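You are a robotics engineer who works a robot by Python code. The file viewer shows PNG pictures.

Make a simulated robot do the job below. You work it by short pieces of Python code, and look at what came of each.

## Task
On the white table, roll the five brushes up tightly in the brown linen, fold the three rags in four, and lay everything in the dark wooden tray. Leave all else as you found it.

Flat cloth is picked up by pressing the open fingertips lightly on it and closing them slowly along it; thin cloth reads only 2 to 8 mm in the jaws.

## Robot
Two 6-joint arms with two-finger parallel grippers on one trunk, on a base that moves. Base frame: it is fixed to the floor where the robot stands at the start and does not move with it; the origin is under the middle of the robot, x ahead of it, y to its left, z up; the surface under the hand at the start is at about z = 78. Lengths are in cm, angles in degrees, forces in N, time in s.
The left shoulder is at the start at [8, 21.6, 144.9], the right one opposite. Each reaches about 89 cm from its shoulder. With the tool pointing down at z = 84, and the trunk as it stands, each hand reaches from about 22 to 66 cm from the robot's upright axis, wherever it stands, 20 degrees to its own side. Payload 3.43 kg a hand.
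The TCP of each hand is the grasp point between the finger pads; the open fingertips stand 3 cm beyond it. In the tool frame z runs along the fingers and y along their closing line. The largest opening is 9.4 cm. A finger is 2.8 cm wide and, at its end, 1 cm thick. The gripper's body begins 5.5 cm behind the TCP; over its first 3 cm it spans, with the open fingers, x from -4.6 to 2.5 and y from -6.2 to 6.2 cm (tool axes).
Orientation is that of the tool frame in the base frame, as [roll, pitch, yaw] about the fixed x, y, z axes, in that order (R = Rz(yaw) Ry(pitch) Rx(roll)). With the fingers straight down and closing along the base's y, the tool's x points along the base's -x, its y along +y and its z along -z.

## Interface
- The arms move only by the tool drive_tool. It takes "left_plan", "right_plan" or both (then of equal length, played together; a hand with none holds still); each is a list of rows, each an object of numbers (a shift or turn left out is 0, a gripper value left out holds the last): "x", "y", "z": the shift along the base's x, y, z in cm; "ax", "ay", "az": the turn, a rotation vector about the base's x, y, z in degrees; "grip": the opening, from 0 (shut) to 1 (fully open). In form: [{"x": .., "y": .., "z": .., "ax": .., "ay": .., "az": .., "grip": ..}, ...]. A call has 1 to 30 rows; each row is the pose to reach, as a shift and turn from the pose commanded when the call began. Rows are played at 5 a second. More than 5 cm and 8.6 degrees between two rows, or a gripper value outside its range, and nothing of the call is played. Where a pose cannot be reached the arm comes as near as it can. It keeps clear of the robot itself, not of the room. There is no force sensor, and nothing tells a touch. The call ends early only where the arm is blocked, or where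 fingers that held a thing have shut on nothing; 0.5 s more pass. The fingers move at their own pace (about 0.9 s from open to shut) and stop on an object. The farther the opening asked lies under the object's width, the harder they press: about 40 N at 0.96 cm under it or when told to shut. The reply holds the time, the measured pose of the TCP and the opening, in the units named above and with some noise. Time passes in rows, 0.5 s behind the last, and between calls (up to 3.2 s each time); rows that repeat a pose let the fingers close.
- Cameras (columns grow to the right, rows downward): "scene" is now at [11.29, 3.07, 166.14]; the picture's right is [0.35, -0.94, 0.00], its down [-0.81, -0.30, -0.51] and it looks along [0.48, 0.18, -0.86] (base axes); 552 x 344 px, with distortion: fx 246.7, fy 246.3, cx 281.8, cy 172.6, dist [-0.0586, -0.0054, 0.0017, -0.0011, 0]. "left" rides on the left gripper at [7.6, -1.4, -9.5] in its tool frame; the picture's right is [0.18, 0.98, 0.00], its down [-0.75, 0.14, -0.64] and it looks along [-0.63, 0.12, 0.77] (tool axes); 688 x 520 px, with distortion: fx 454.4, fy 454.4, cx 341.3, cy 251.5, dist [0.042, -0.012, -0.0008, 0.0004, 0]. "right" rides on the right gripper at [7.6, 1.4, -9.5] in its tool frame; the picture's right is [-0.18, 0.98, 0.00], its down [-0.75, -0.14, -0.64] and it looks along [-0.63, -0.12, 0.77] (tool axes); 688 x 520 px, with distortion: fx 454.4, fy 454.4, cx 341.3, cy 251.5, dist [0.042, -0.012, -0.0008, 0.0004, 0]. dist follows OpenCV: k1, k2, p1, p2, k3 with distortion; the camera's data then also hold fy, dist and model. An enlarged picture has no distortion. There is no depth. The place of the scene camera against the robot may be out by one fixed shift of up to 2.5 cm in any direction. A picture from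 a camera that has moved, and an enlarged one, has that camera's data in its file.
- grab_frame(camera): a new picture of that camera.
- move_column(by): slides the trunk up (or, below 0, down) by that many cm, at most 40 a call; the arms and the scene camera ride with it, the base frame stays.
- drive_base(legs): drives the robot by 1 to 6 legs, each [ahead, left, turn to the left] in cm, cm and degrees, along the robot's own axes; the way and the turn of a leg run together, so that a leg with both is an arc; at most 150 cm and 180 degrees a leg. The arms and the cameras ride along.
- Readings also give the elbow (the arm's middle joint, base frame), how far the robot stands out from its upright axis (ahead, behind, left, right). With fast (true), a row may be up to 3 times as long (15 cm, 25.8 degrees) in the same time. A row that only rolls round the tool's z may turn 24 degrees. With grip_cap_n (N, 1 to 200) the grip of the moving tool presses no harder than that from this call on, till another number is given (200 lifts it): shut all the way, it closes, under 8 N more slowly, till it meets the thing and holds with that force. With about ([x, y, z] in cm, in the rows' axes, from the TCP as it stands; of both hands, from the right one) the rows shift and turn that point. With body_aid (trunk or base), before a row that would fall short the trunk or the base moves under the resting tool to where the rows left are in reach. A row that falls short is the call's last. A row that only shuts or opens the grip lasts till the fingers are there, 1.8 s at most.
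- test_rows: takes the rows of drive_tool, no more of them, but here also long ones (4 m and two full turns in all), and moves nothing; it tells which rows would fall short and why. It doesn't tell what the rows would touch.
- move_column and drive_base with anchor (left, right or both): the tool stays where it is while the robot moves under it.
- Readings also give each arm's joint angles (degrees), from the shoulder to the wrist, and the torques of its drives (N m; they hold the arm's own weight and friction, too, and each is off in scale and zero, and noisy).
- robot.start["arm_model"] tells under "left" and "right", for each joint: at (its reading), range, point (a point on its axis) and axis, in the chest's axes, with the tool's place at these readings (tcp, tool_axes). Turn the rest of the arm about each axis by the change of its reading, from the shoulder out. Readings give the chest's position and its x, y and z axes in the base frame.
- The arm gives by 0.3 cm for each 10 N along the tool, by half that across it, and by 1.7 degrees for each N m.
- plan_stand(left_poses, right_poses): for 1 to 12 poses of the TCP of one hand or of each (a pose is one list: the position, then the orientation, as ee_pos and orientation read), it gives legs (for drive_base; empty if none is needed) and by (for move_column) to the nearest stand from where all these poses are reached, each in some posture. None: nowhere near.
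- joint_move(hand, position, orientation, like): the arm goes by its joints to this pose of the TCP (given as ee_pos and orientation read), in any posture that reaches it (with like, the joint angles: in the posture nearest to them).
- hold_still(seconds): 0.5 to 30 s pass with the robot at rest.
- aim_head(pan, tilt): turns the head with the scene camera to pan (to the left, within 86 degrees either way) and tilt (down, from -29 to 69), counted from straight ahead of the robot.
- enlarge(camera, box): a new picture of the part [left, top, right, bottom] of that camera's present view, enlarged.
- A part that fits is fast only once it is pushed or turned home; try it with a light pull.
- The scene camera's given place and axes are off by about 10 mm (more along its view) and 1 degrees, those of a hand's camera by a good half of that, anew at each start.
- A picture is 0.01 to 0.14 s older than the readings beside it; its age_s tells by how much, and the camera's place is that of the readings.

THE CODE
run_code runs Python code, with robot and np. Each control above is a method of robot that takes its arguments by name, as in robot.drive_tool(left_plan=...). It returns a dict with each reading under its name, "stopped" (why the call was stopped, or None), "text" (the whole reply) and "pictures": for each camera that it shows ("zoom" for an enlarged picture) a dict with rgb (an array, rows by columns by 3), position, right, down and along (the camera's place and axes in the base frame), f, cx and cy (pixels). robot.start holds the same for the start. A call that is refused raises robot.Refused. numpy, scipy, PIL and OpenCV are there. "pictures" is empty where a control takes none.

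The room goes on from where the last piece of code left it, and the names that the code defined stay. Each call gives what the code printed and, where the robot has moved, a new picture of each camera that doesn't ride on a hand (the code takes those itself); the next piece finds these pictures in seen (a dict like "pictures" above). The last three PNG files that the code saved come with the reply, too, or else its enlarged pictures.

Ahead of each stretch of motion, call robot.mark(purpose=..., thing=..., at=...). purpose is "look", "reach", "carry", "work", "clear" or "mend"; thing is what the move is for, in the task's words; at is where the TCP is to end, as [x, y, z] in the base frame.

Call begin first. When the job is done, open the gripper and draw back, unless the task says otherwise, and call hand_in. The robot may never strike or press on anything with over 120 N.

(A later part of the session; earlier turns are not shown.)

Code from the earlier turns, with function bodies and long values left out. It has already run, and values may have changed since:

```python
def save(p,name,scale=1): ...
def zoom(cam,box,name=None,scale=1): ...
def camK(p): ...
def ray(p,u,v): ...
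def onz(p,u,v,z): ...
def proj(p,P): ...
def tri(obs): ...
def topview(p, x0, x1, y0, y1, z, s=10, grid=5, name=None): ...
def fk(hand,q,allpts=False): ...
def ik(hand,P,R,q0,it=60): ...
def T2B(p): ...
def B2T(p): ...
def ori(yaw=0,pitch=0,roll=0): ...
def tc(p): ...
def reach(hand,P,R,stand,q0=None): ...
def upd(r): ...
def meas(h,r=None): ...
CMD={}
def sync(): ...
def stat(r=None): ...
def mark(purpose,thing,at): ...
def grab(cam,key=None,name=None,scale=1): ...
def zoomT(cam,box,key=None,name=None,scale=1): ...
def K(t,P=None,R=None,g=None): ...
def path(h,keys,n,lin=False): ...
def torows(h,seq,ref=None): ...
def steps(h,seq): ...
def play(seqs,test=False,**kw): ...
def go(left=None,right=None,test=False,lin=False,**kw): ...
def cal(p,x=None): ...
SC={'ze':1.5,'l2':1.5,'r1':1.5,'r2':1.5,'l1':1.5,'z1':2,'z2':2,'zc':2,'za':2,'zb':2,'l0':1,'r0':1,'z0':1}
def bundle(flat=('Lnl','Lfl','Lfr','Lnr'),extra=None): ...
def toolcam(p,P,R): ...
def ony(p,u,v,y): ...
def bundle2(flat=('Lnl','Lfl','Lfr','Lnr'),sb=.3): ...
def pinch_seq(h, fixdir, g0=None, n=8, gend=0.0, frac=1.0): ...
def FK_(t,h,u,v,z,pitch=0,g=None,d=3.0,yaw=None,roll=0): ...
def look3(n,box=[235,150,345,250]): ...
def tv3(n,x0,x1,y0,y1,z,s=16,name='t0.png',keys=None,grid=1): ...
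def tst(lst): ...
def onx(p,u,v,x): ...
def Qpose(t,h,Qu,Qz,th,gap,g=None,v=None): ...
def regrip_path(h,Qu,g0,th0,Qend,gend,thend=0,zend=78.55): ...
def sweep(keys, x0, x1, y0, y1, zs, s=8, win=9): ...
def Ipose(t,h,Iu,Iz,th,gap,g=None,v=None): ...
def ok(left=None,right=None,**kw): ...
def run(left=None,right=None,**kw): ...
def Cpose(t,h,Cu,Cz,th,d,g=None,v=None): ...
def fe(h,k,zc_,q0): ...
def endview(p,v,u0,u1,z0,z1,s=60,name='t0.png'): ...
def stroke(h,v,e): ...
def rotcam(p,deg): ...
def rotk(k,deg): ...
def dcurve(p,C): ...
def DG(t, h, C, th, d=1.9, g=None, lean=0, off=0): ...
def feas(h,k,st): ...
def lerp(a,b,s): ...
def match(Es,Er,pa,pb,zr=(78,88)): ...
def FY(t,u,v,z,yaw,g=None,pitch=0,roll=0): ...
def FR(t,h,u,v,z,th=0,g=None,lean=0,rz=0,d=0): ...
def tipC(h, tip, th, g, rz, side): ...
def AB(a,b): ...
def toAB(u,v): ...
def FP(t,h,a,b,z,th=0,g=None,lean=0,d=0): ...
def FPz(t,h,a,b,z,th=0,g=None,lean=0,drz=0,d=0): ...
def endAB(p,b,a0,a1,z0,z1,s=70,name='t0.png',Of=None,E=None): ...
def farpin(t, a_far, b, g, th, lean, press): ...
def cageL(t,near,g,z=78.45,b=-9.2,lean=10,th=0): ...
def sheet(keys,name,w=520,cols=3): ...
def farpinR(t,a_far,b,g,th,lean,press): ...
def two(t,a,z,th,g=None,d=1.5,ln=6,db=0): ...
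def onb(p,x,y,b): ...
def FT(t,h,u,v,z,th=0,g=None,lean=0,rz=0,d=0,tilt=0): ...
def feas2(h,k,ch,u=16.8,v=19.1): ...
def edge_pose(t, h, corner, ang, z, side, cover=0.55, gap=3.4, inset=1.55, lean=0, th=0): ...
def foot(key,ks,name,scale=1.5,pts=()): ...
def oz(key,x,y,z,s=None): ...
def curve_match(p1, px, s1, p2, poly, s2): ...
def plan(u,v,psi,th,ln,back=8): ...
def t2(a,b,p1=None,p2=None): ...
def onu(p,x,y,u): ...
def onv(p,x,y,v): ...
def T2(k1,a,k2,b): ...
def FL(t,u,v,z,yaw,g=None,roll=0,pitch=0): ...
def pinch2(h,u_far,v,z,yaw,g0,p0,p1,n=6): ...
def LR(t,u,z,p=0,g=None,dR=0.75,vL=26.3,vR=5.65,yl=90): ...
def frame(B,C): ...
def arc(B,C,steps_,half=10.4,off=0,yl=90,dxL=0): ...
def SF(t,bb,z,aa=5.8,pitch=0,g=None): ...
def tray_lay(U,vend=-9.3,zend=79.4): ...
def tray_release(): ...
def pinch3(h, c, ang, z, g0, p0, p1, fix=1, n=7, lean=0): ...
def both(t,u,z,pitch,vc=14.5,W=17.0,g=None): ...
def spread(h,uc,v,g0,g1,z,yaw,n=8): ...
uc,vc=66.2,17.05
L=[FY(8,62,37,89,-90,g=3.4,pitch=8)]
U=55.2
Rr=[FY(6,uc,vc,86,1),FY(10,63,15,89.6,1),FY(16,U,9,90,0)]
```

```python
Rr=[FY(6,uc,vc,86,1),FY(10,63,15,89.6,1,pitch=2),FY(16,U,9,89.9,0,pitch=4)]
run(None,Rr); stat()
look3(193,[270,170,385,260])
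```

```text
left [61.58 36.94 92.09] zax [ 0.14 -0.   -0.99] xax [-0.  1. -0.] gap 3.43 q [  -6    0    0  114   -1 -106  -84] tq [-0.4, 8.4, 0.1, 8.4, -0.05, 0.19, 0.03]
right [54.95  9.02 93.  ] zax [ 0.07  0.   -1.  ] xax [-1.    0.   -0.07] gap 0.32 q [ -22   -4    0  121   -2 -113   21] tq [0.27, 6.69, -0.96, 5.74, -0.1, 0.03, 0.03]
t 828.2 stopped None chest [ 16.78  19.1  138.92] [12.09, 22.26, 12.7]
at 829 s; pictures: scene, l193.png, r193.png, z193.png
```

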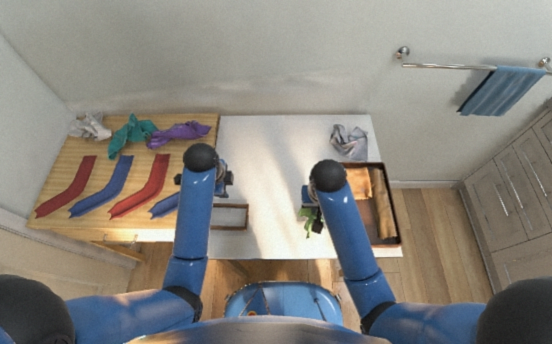

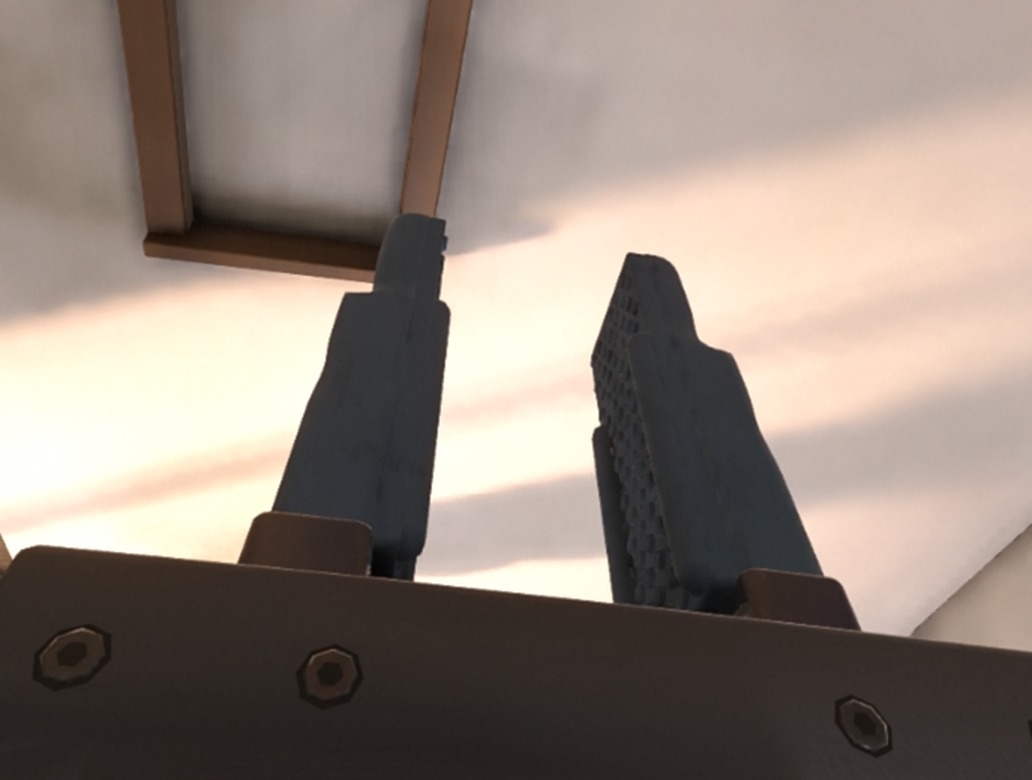

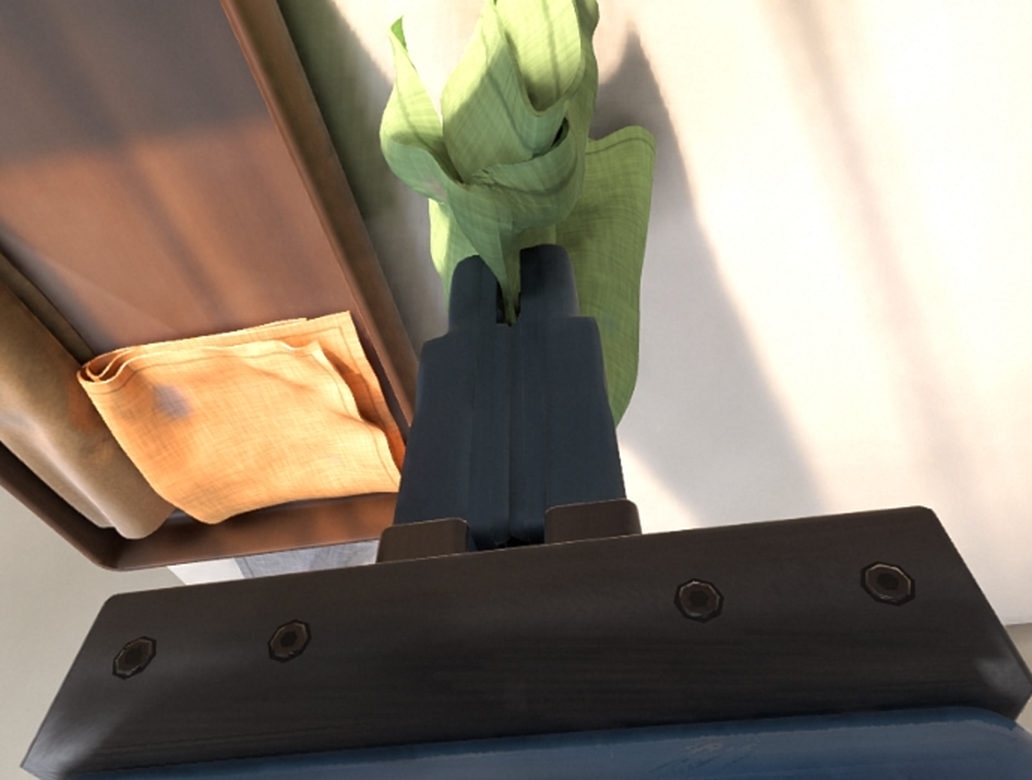

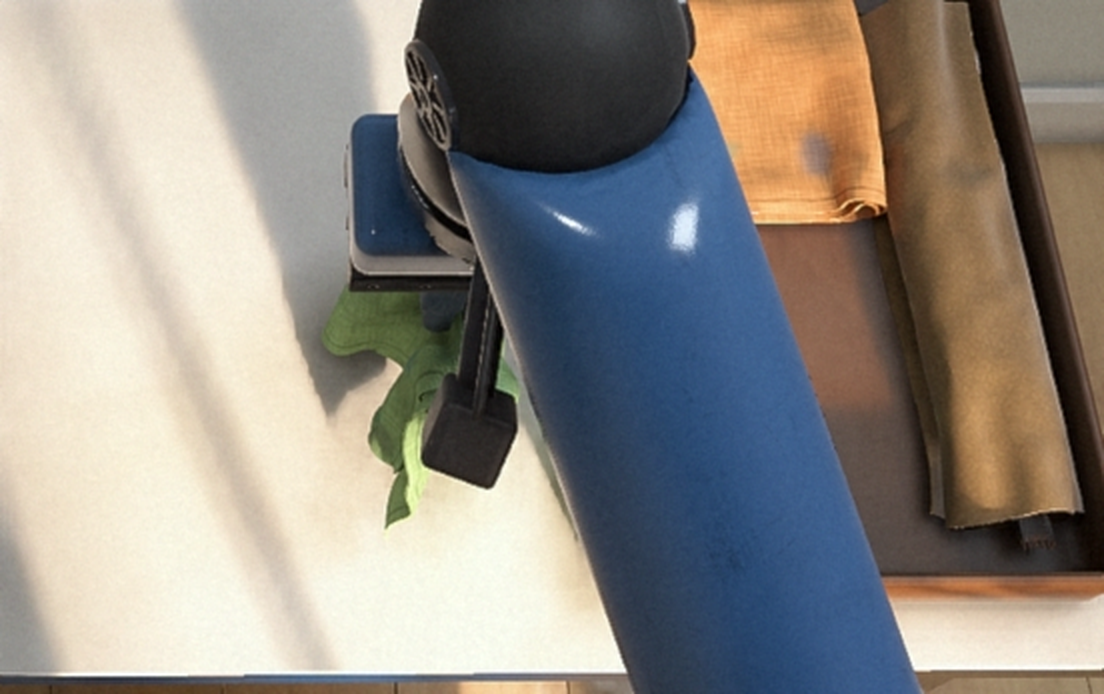

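```python
U=55.4
Rr=[FY(4,U,4.5,88.6,0,pitch=3),FY(8,U,-1,86.8,0,roll=10,pitch=1.5),FY(12,U,-5.5,83.6,0,roll=25),FY(16,U,-8.6,81.3,0,roll=36),FL(19,U,-10.2,79.4,0,roll=40)]
run(None,Rr); stat()
look3(194,[300,170,410,260])
```

```text
left [61.59 36.92 92.08] zax [ 0.14 -0.   -0.99] xax [-0.  1. -0.] gap 3.43 q [  -6    0    0  114   -1 -106  -84] tq [-0.26, 8.41, -0.08, 8.07, -0.01, 0.22, 0.02]
right [ 55.42 -12.07  82.48] zax [ 0.    0.64 -0.76] xax [-1.  0. -0.] gap 0.32 q [  37    4    0   83   34 -111  -31] tq [0.2, 8.23, -0.8, 5.93, 0.61, -0.51, 0.07]
t 832.7 stopped None chest [ 16.8   19.09 138.92] [12.09, 22.26, 12.7]
at 833 s; pictures: scene, l194.png, r194.png, z194.png
```

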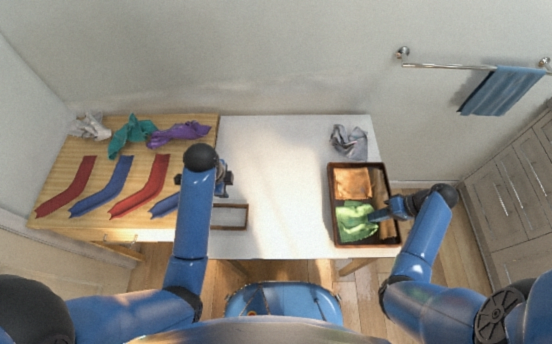

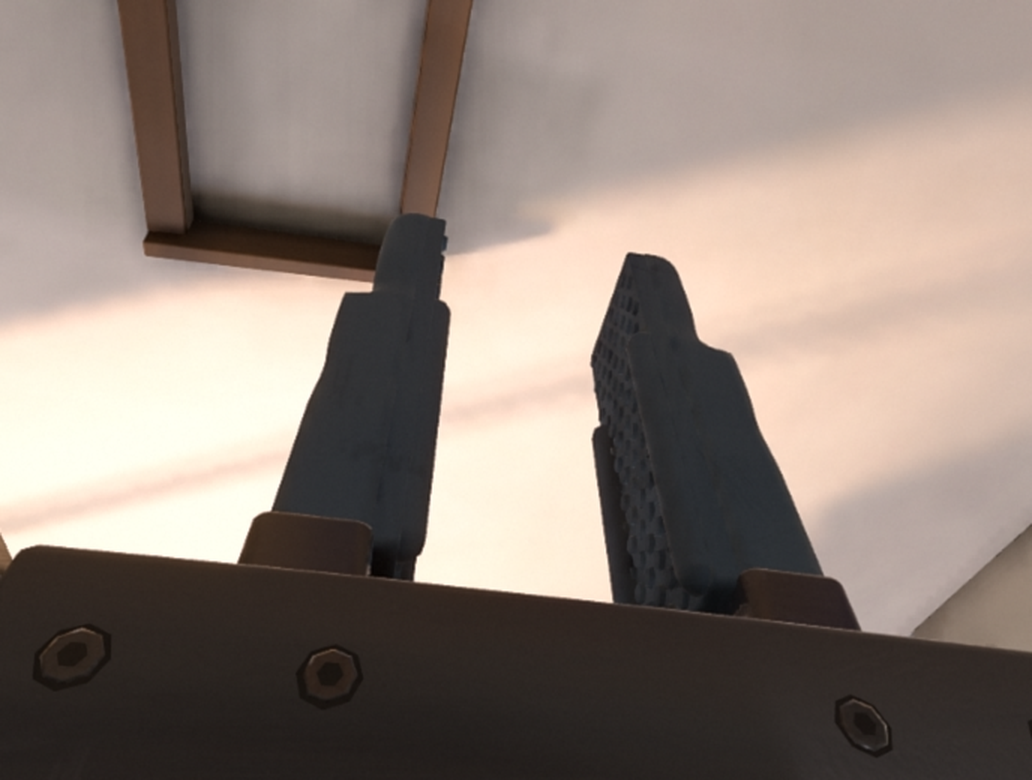

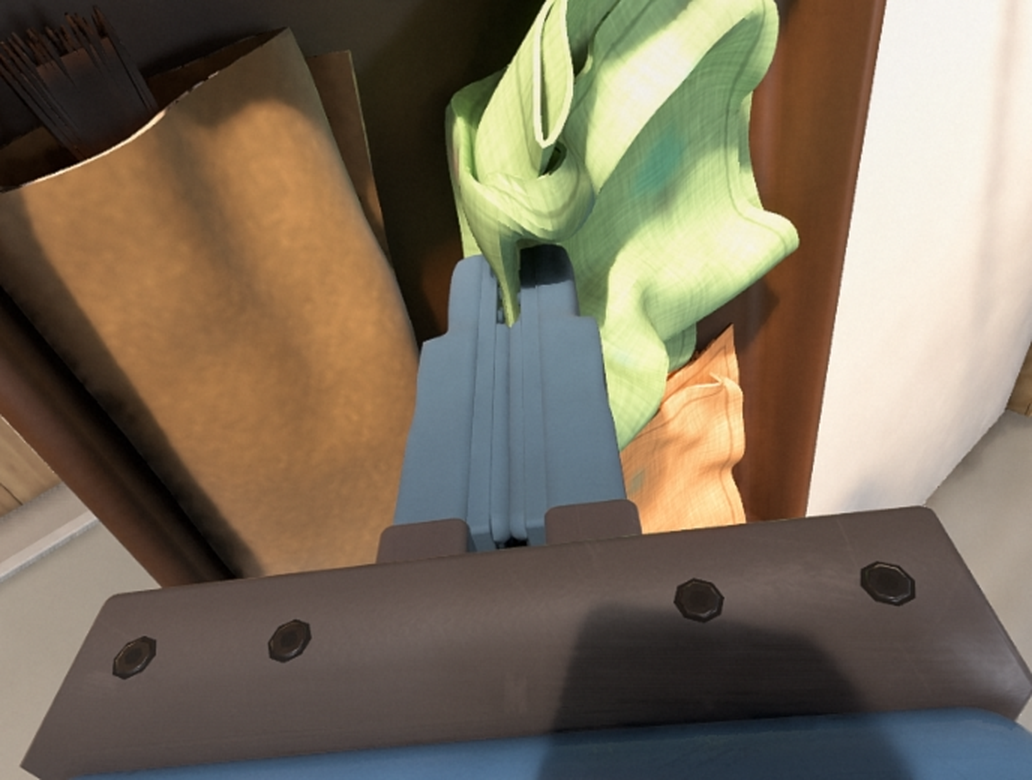

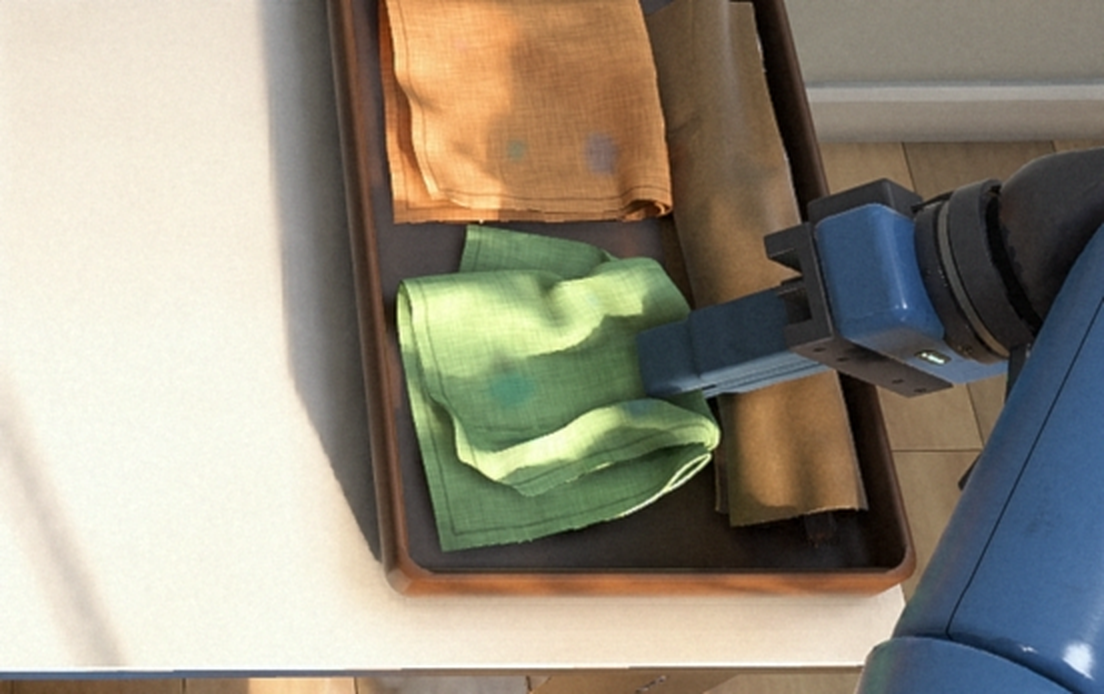

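```python
for n,px,z in [('top far',(400,280),80.0),('top near',(443,550),78.9),('bot far',(467,226),78.8),('bot far2',(460,270),78.8),('bot edge',(610,252),78.8),('E',(460,460),79.5),('fold near',(712,450),81)]: print(n,oz('z194',*px,z))
print(T2('z194',(400,282),'r194',(797,240)),T2('z194',(467,226),'r194',(693,358)))
print('r192 ends',oz('r192',965,410,78.3),oz('r192',230,515,78.3),oz('r192',0,135,78.4), oz('z192',282,315,78.4),oz('z192',278,572,78.3))
zoomT('scene',[332,196,382,246],'y194','y194.png',2); SC['y194']=2
zoomT('right',[280,0,560,310],'rz194','rz194.png',1.5); SC['rz194']=1.5
```

```text
top far [59.63  0.56 80.  ]
top near [47.82 -0.22 78.9 ]
bot far [62.75 -3.11 78.8 ]
bot far2 [60.57 -2.52 78.8 ]
bot edge [61.44 -9.55 78.8 ]
E [51.53 -1.27 79.5 ]
fold near [ 51.53 -11.67  81.  ]
(array([59.28,  0.71, 80.49]), [0.07, 0.07]) (array([62.49, -2.94, 79.24]), [0.09, 0.09])
r192 ends [71.43 27.8  78.3 ] [72.26  7.33 78.3 ] [60.85  8.01 78.4 ] [71.45 27.5  78.4 ] [59.12 27.12 78.3 ]
at 833 s; pictures: y194.png, rz194.png
```

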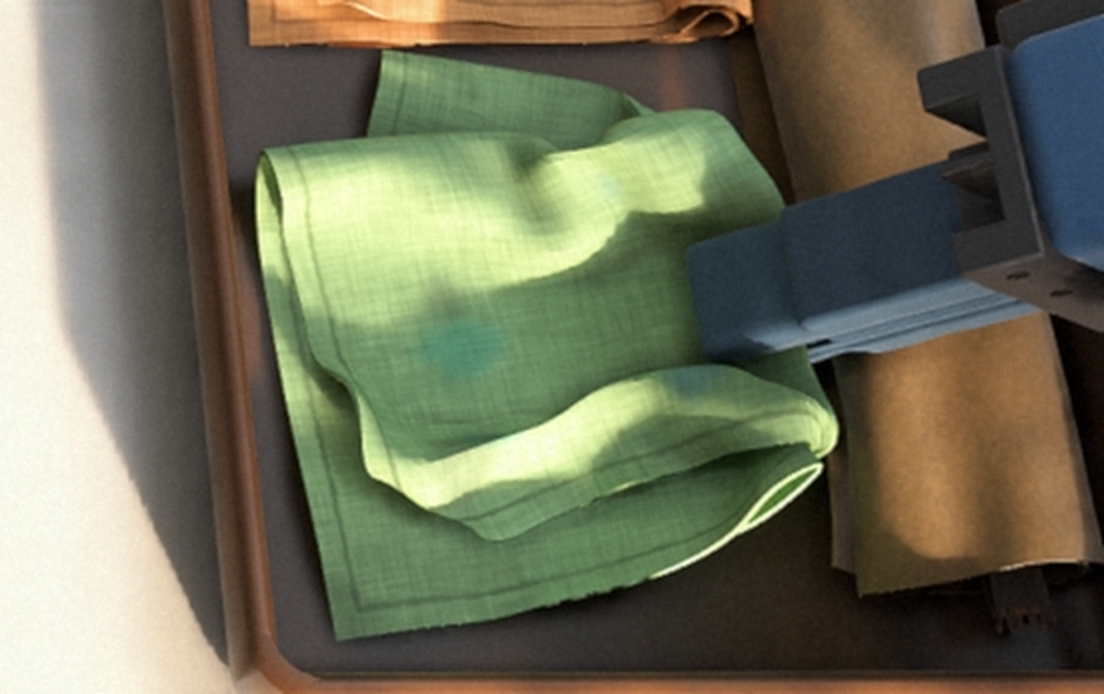

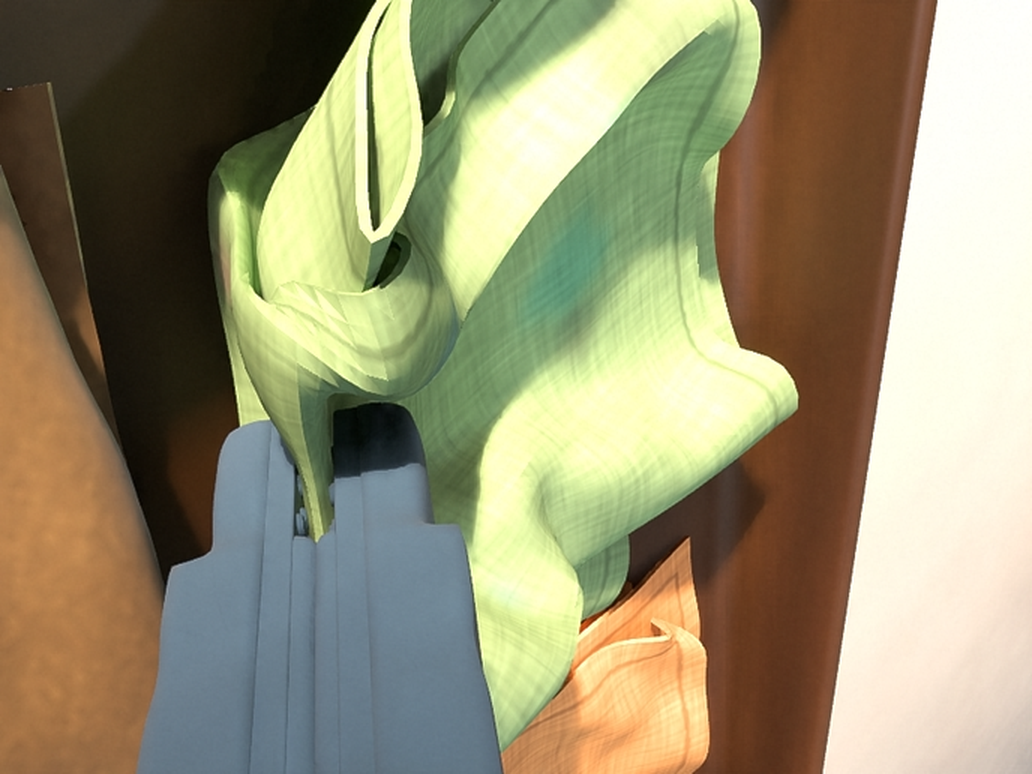

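```python
print('inner loop end',T2('y194',(822,466),'rz194',(378,240)))
print('blue spot',T2('y194',(462,345),'rz194',(572,270)))
print('hem top',T2('y194',(835,445),'rz194',(262,295)))
for px in [(655,577),(740,528),(780,490)]:
    print(px,oz('y194',*px,78.8),oz('y194',*px,80))
for px in [(720,115),(780,200),(640,100),(550,155),(600,150)]:
    print(px,oz('y194',*px,79),oz('y194',*px,80.5))
far=[(262,150),(400,135),(520,135),(550,155),(600,147),(625,120),(700,110),(730,125),(782,205)]
for px in [(700,480),(570,565),(582,620),(560,690),(510,745)]: print(px,curve_match(cal('rz194'),px,1.5,cal('y194'),far,2))
```

```text
inner loop end (array([ 50.9 , -10.89,  82.81]), [0.07, 0.07])
blue spot (array([54.89, -4.03, 79.15]), [0.01, 0.01])
hem top (array([ 51.53, -11.63,  81.78]), [0.08, 0.08])
(655, 577) [49.29 -7.94 78.8 ] [48.99 -7.54 80.  ]
(740, 528) [ 50.46 -10.16  78.8 ] [50.14 -9.74 80.  ]
(780, 490) [ 51.38 -11.29  78.8 ] [ 51.05 -10.84  80.  ]
(720, 115) [ 60.95 -11.43  79.  ] [ 60.35 -10.87  80.5 ]
(780, 200) [ 58.67 -12.54  79.  ] [ 58.12 -11.96  80.5 ]
(640, 100) [61.36 -9.47 79.  ] [60.76 -8.94 80.5 ]
(550, 155) [59.87 -6.96 79.  ] [59.3  -6.48 80.5 ]
(600, 150) [60.01 -8.24 79.  ] [59.43 -7.74 80.5 ]
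(700, 480) (array([59.86, -1.77, 80.13]), np.float64(0.01), array([354., 140.]))
(570, 565) (array([60.18, -4.93, 79.61]), np.float64(0.0), array([473.85, 135.  ]))
(582, 620) (array([59.  , -7.  , 81.68]), np.float64(0.0), array([585.9 , 149.26]))
(560, 690) (array([59.62, -7.96, 82.02]), np.float64(0.0), array([625., 120.]))
(510, 745) (array([59.77, -9.23, 82.11]), np.float64(0.0), array([676.92, 113.08]))
at 833 s; pictures: none, as the robot has not moved
```

```python
def LP(t,u,v,z,g=0,roll=-8,pitch=0):
    k=FY(t,u,v,z,-90,g=g,roll=roll,pitch=pitch); k['P'][2]+=1.4*abs(k['R'][2,0]); return k
L=[FY(6,62,22,89,-90,g=2,pitch=5,roll=-3),FY(13,61.6,0.5,86,-90,g=0,roll=-8),LP(17,61.5,-4.6,81.5),LP(21,61.5,-4.6,78.9)]
print(ok(L,None),feas2('left',L[-1],138.9))
k=L[-1]; k2=dict(k); k2['g']=0.05
foot('z194',[k2],'f1.png',scale=2)
```

```text
True (array([-49,  39,   0,  38,   6, -71, -43]), np.float64(0.0))
at 833 s; pictures: scene, f1.png
```

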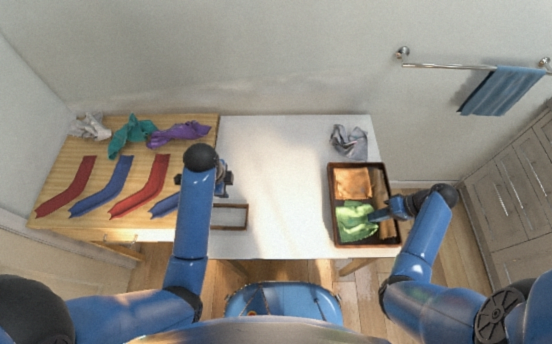

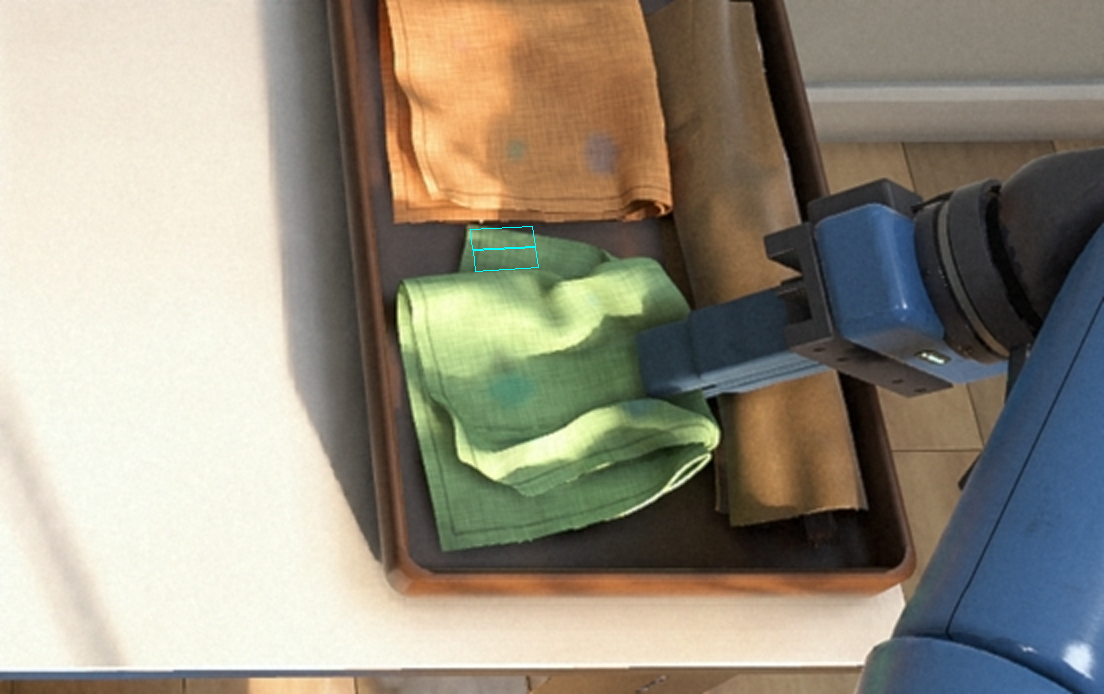

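```python
L=[FY(6,62,22,89,-90,g=2,pitch=5,roll=-3),FY(13,61.6,0.5,86,-90,g=0,roll=-8),LP(17,61.6,-4.6,82.0)]
mark('reach','green rag',LP(0,61.6,-4.6,78.7)['P'])
run(L,None); stat()
grab('left','l195','l195.png',1.5); SC['l195']=1.5
k2=LP(0,61.6,-4.6,78.7); k2['g']=0.05
foot('l195',[k2],'l195.png')
zoomT('left',[100,0,420,240],'lz195','lz195.png',1.5); SC['lz195']=1.5
```

```text
left [61.6  -4.28 85.22] zax [ 0.   -0.14 -0.99] xax [-0.    0.99 -0.14] gap 0.0 q [-49  37   0  48   5 -79 -42] tq [-0.08, 17.28, 0.53, 8.81, 0.15, 0.06, -0.04]
right [ 55.41 -12.06  82.5 ] zax [ 0.    0.64 -0.77] xax [-1.  0. -0.] gap 0.32 q [  37    4    0   84   34 -111  -31] tq [0.4, 8.81, -0.83, 5.54, 0.68, -0.47, 0.04]
t 836.5 stopped None chest [ 16.79  19.09 138.92] [12.09, 22.26, 12.7]
at 837 s; pictures: scene, l195.png, lz195.png
```

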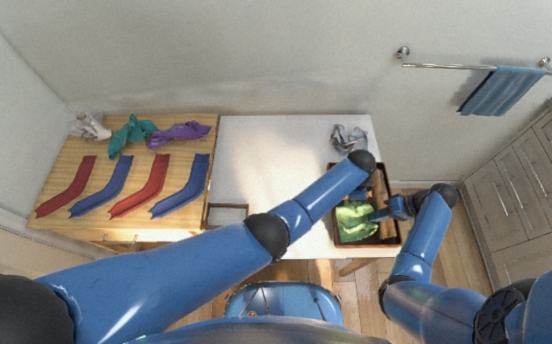

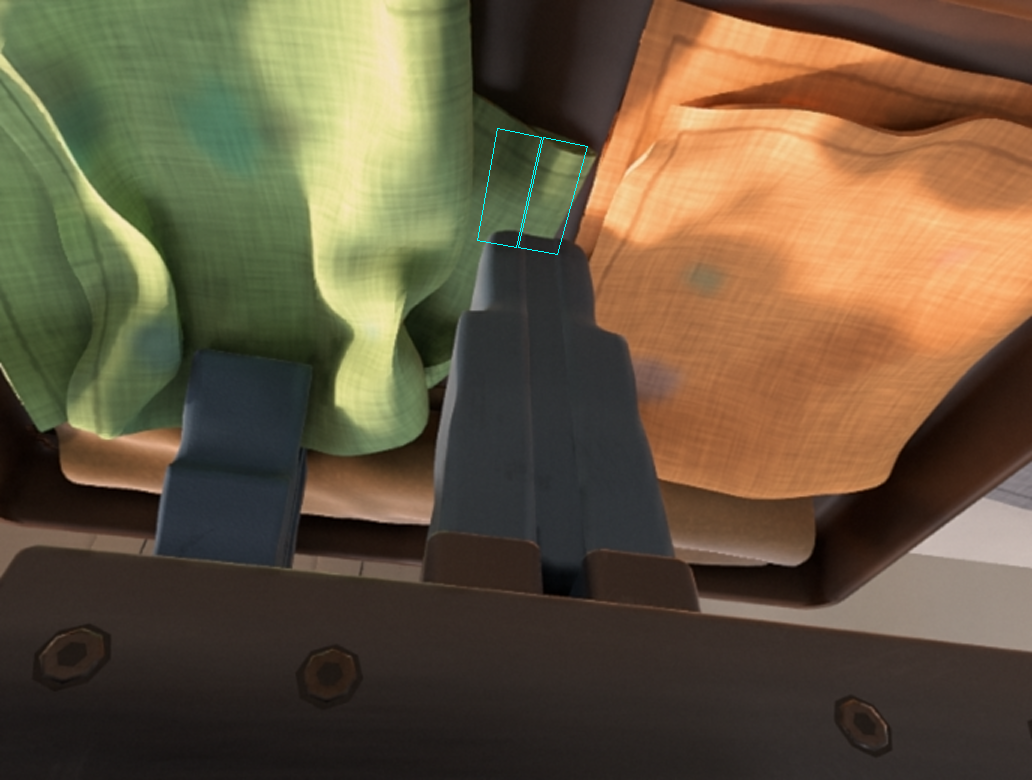

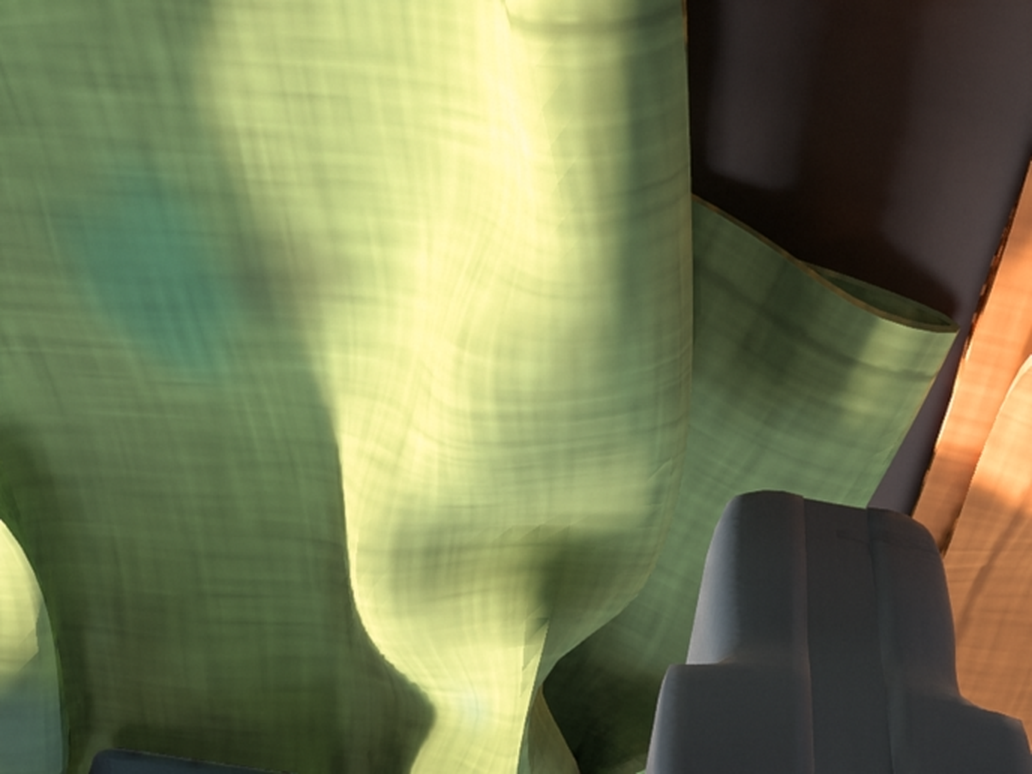

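```python
L=[LP(3,61.55,-5.4,79.7,roll=-7),LP(6,61.55,-5.4,78.62,roll=-7)]
mark('work','green rag',LP(0,60.7,-3.3,78.62)['P'])
run(L,None); stat()
P,R=meas('left'); print('dz',P[2]-CMD['left'][0][2])
grab('left','l196','l196.png',1.5)
```

```text
left [61.55 -5.09 81.94] zax [ 0.   -0.13 -0.99] xax [-0.    0.99 -0.13] gap 0.0 q [-50  43   0  31   5 -68 -42] tq [-0.61, 17.16, 0.35, 7.63, 0.07, 0.1, 0.04]
right [ 55.41 -12.06  82.51] zax [ 0.    0.64 -0.77] xax [-1.  0. -0.] gap 0.32 q [  37    4    0   84   34 -111  -31] tq [0.45, 8.74, -0.88, 5.35, 0.66, -0.41, 0.02]
t 837.9 stopped None chest [ 16.78  19.09 138.93] [12.09, 22.26, 12.7]
dz 0.17174446430882995
at 838 s; pictures: scene, l196.png
```

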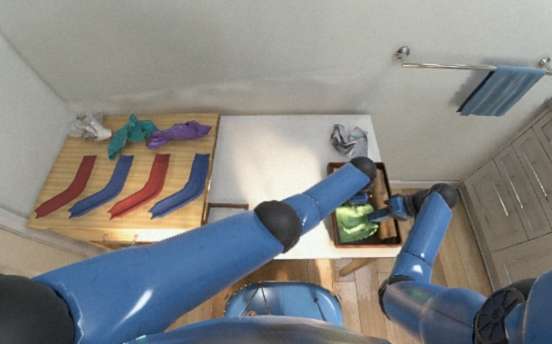

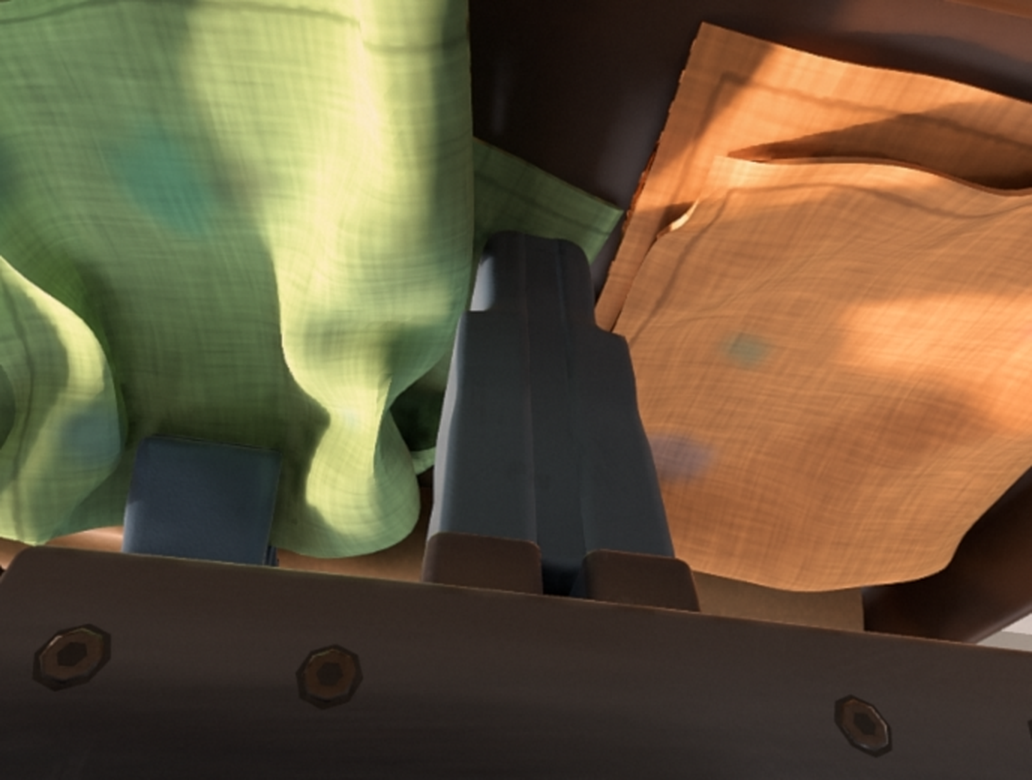

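```python
L=[LP(1,61.55,-5.35,78.57,roll=-7),LP(6,60.85,-2.9,78.57,roll=-7),LP(8,61.2,-2.9,80.3,roll=-7),LP(12,61.6,-1.5,85,roll=-7)]
run(L,None,lin=True); stat()
look3(197,[300,170,410,260])
```

```text
left [61.6  -1.11 88.25] zax [ 0.   -0.13 -0.99] xax [-0.    0.99 -0.13] gap 0.0 q [-47  31   0  64   5 -89 -43] tq [-0.8, 16.75, -0.13, 8.56, 0.12, 0.05, 0.07]
right [ 55.42 -12.06  82.51] zax [ 0.    0.64 -0.77] xax [-1.  0. -0.] gap 0.32 q [  37    4    0   84   34 -111  -31] tq [0.45, 8.23, -0.92, 5.82, 0.66, -0.46, 0.06]
t 841.0 stopped None chest [ 16.79  19.11 138.92] [12.09, 22.26, 12.7]
at 841 s; pictures: scene, l197.png, r197.png, z197.png
```

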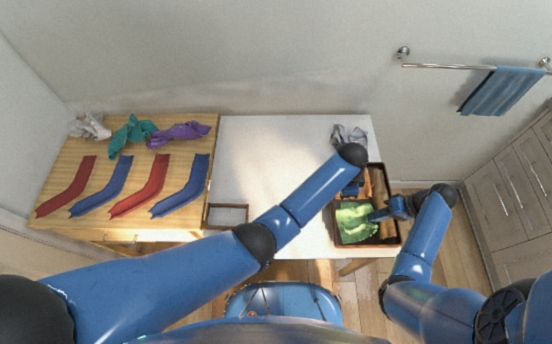

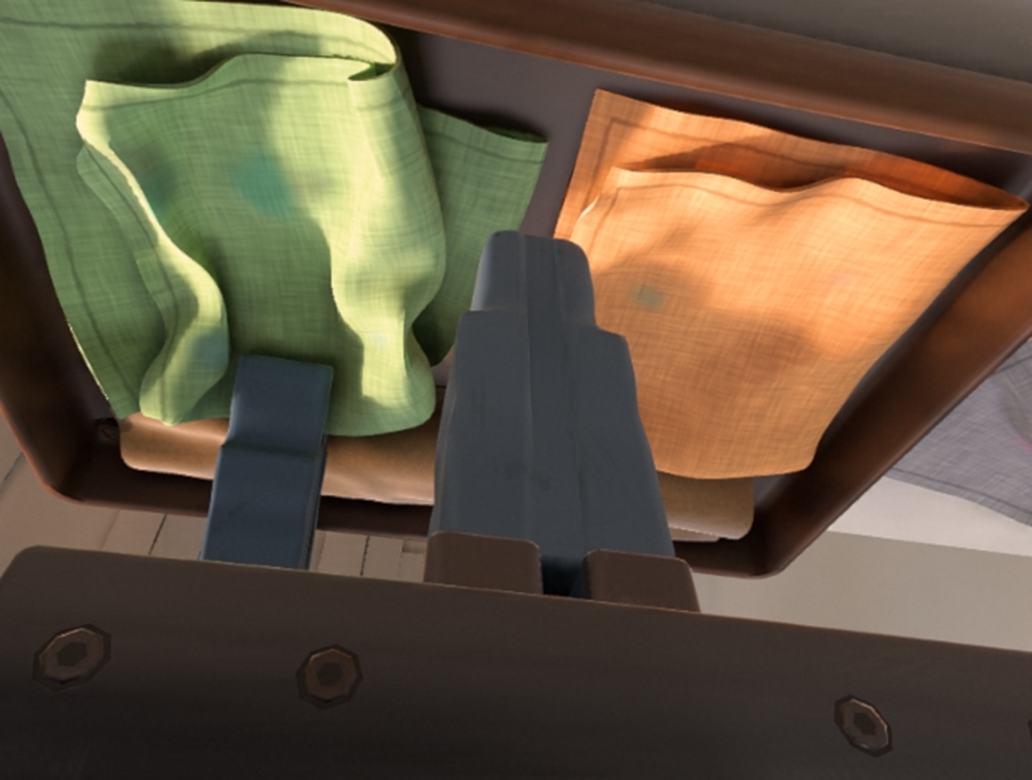

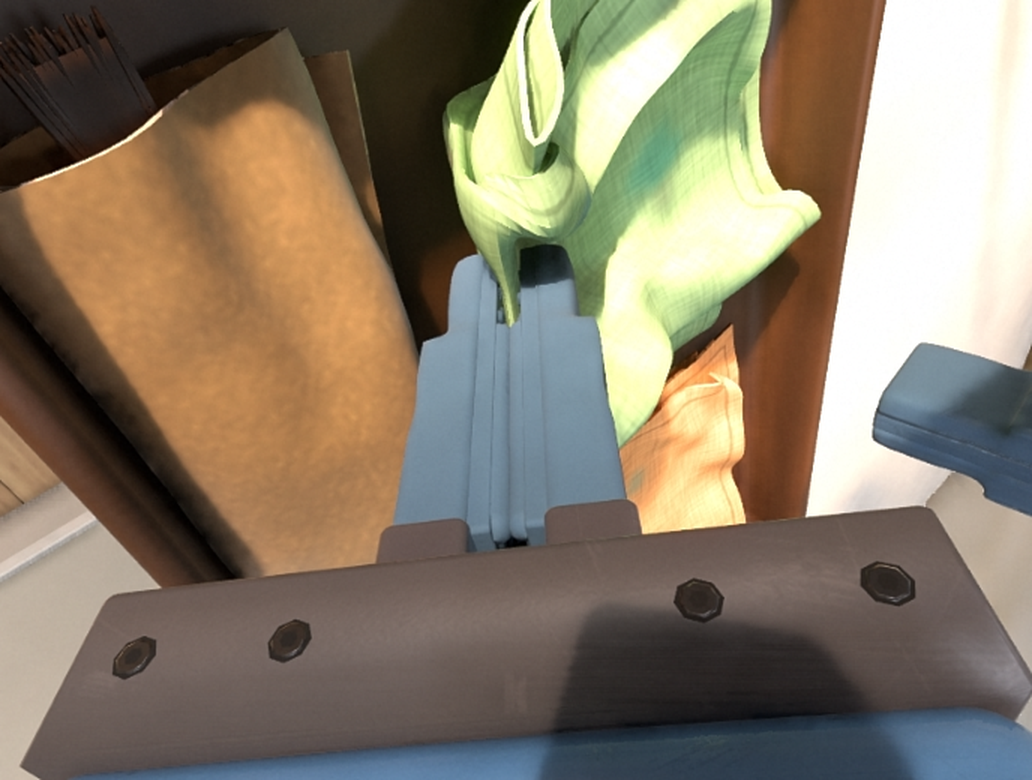

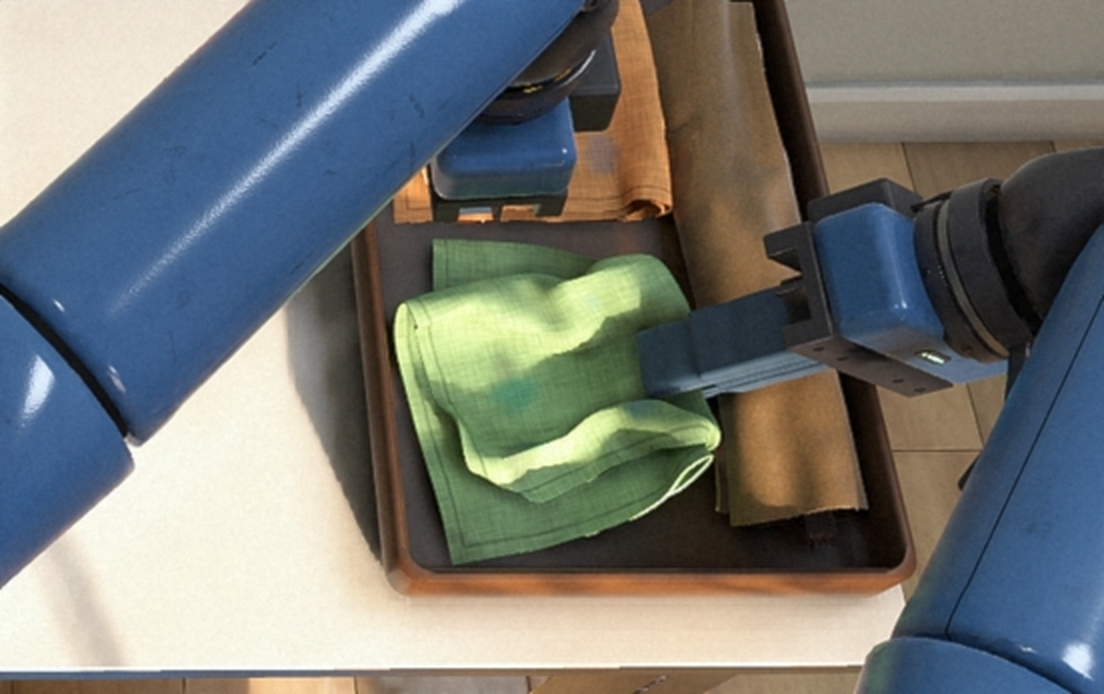

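```python
L=[LP(4,56.0,-1.2,83.2,roll=-4),LP(8,55.6,-1.2,79.3,roll=-3),LP(10,56.6,-1.3,79.1,roll=-3),LP(17,61.2,-2.0,79.05,roll=-3),LP(19,61.6,-2.0,80.3,roll=-4),LP(23,62,-0.5,85,roll=-7)]
mark('work','green rag',L[3]['P'])
run(L,None); stat()
look3(198,[300,170,410,260])
```

```text
left [61.95 -0.11 88.22] zax [ 0.   -0.12 -0.99] xax [-0.    0.99 -0.12] gap 0.0 q [-46  30   0  65   5 -90 -44] tq [-0.64, 16.88, 0.22, 8.36, 0.04, 0.23, 0.0]
right [ 55.42 -12.06  82.51] zax [ 0.    0.64 -0.77] xax [-1.  0. -0.] gap 0.32 q [  37    4    0   84   34 -111  -31] tq [0.38, 8.23, -0.84, 5.75, 0.67, -0.48, 0.05]
t 846.0 stopped None chest [ 16.8   19.1  138.92] [12.09, 22.26, 12.7]
at 846 s; pictures: scene, l198.png, r198.png, z198.png
```

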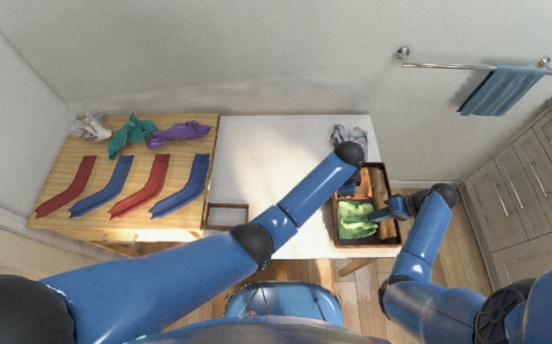

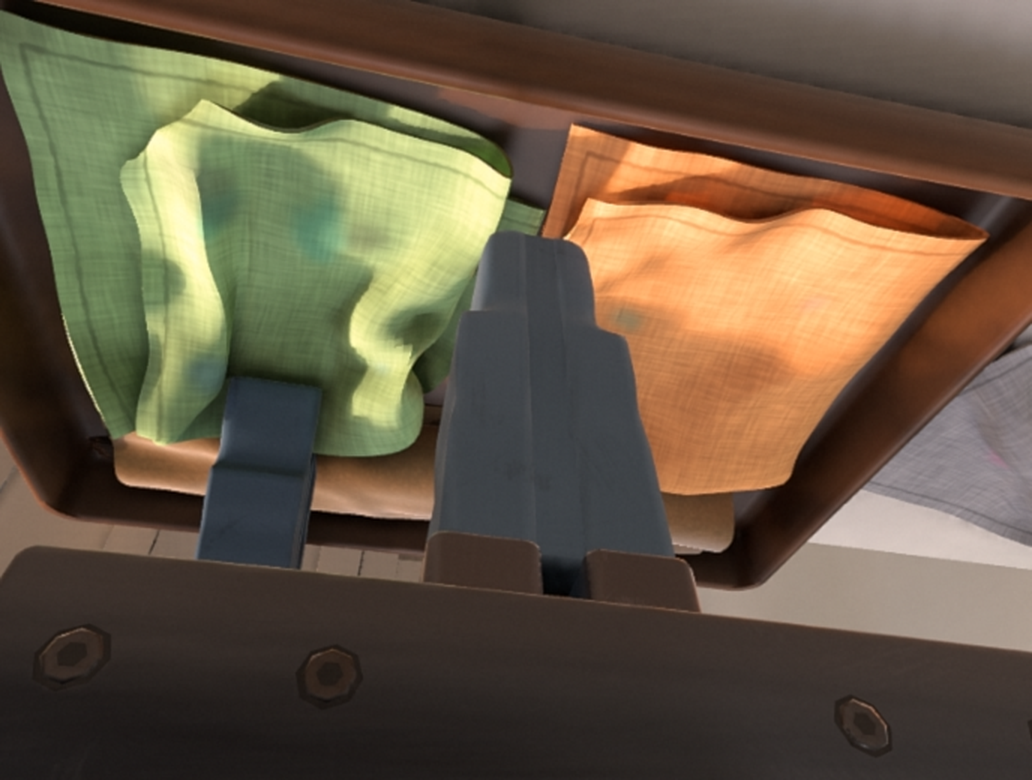

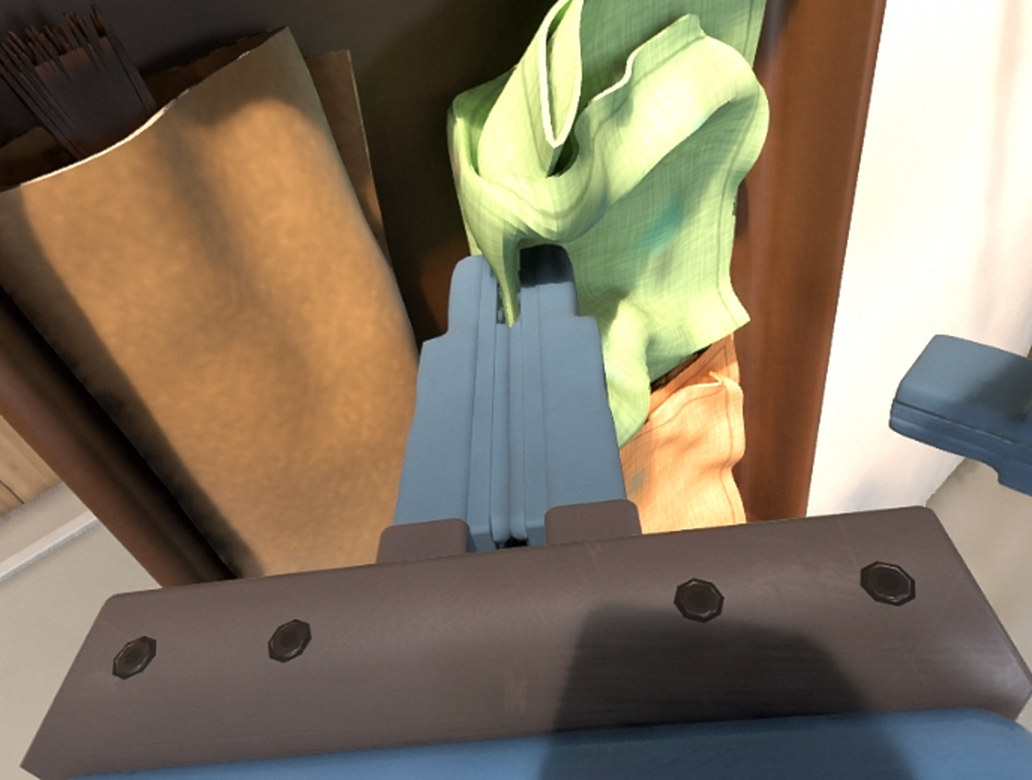

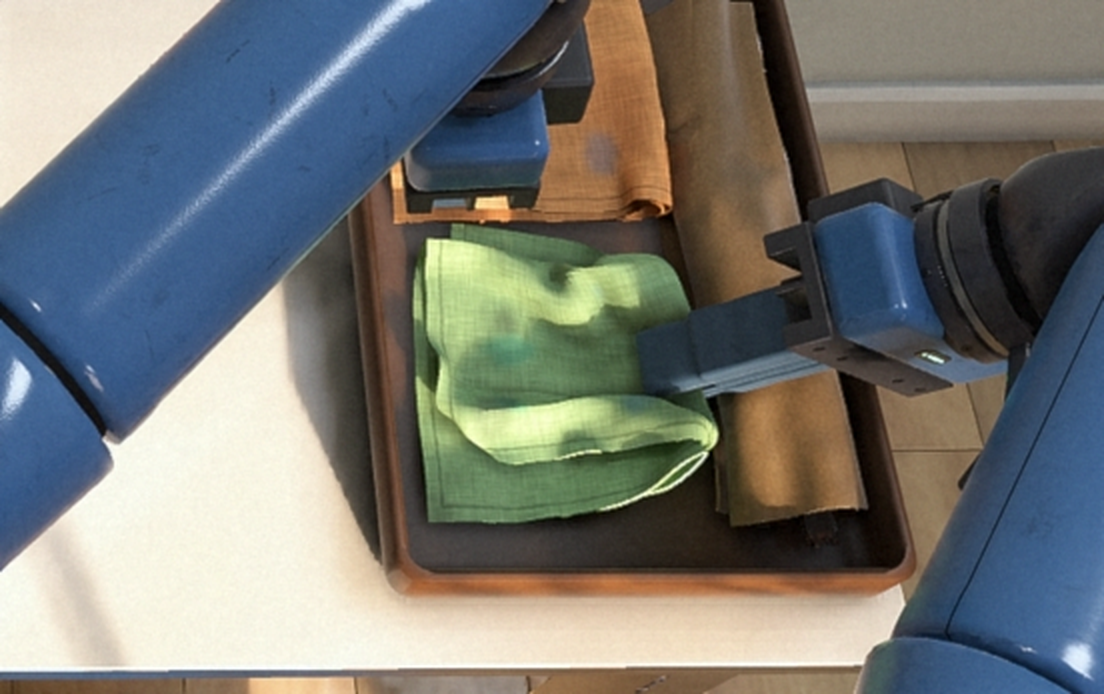

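```python
zoomT('left',[0,0,280,210],'lz198','lz198.png',1.5); SC['lz198']=1.5
zoomT('right',[340,0,560,200],'rz198','rz198.png',1.5); SC['rz198']=1.5
zoomT('scene',[336,205,376,242],'y198','y198.png',2); SC['y198']=2
```

```text
at 846 s; pictures: lz198.png, rz198.png, y198.png
```

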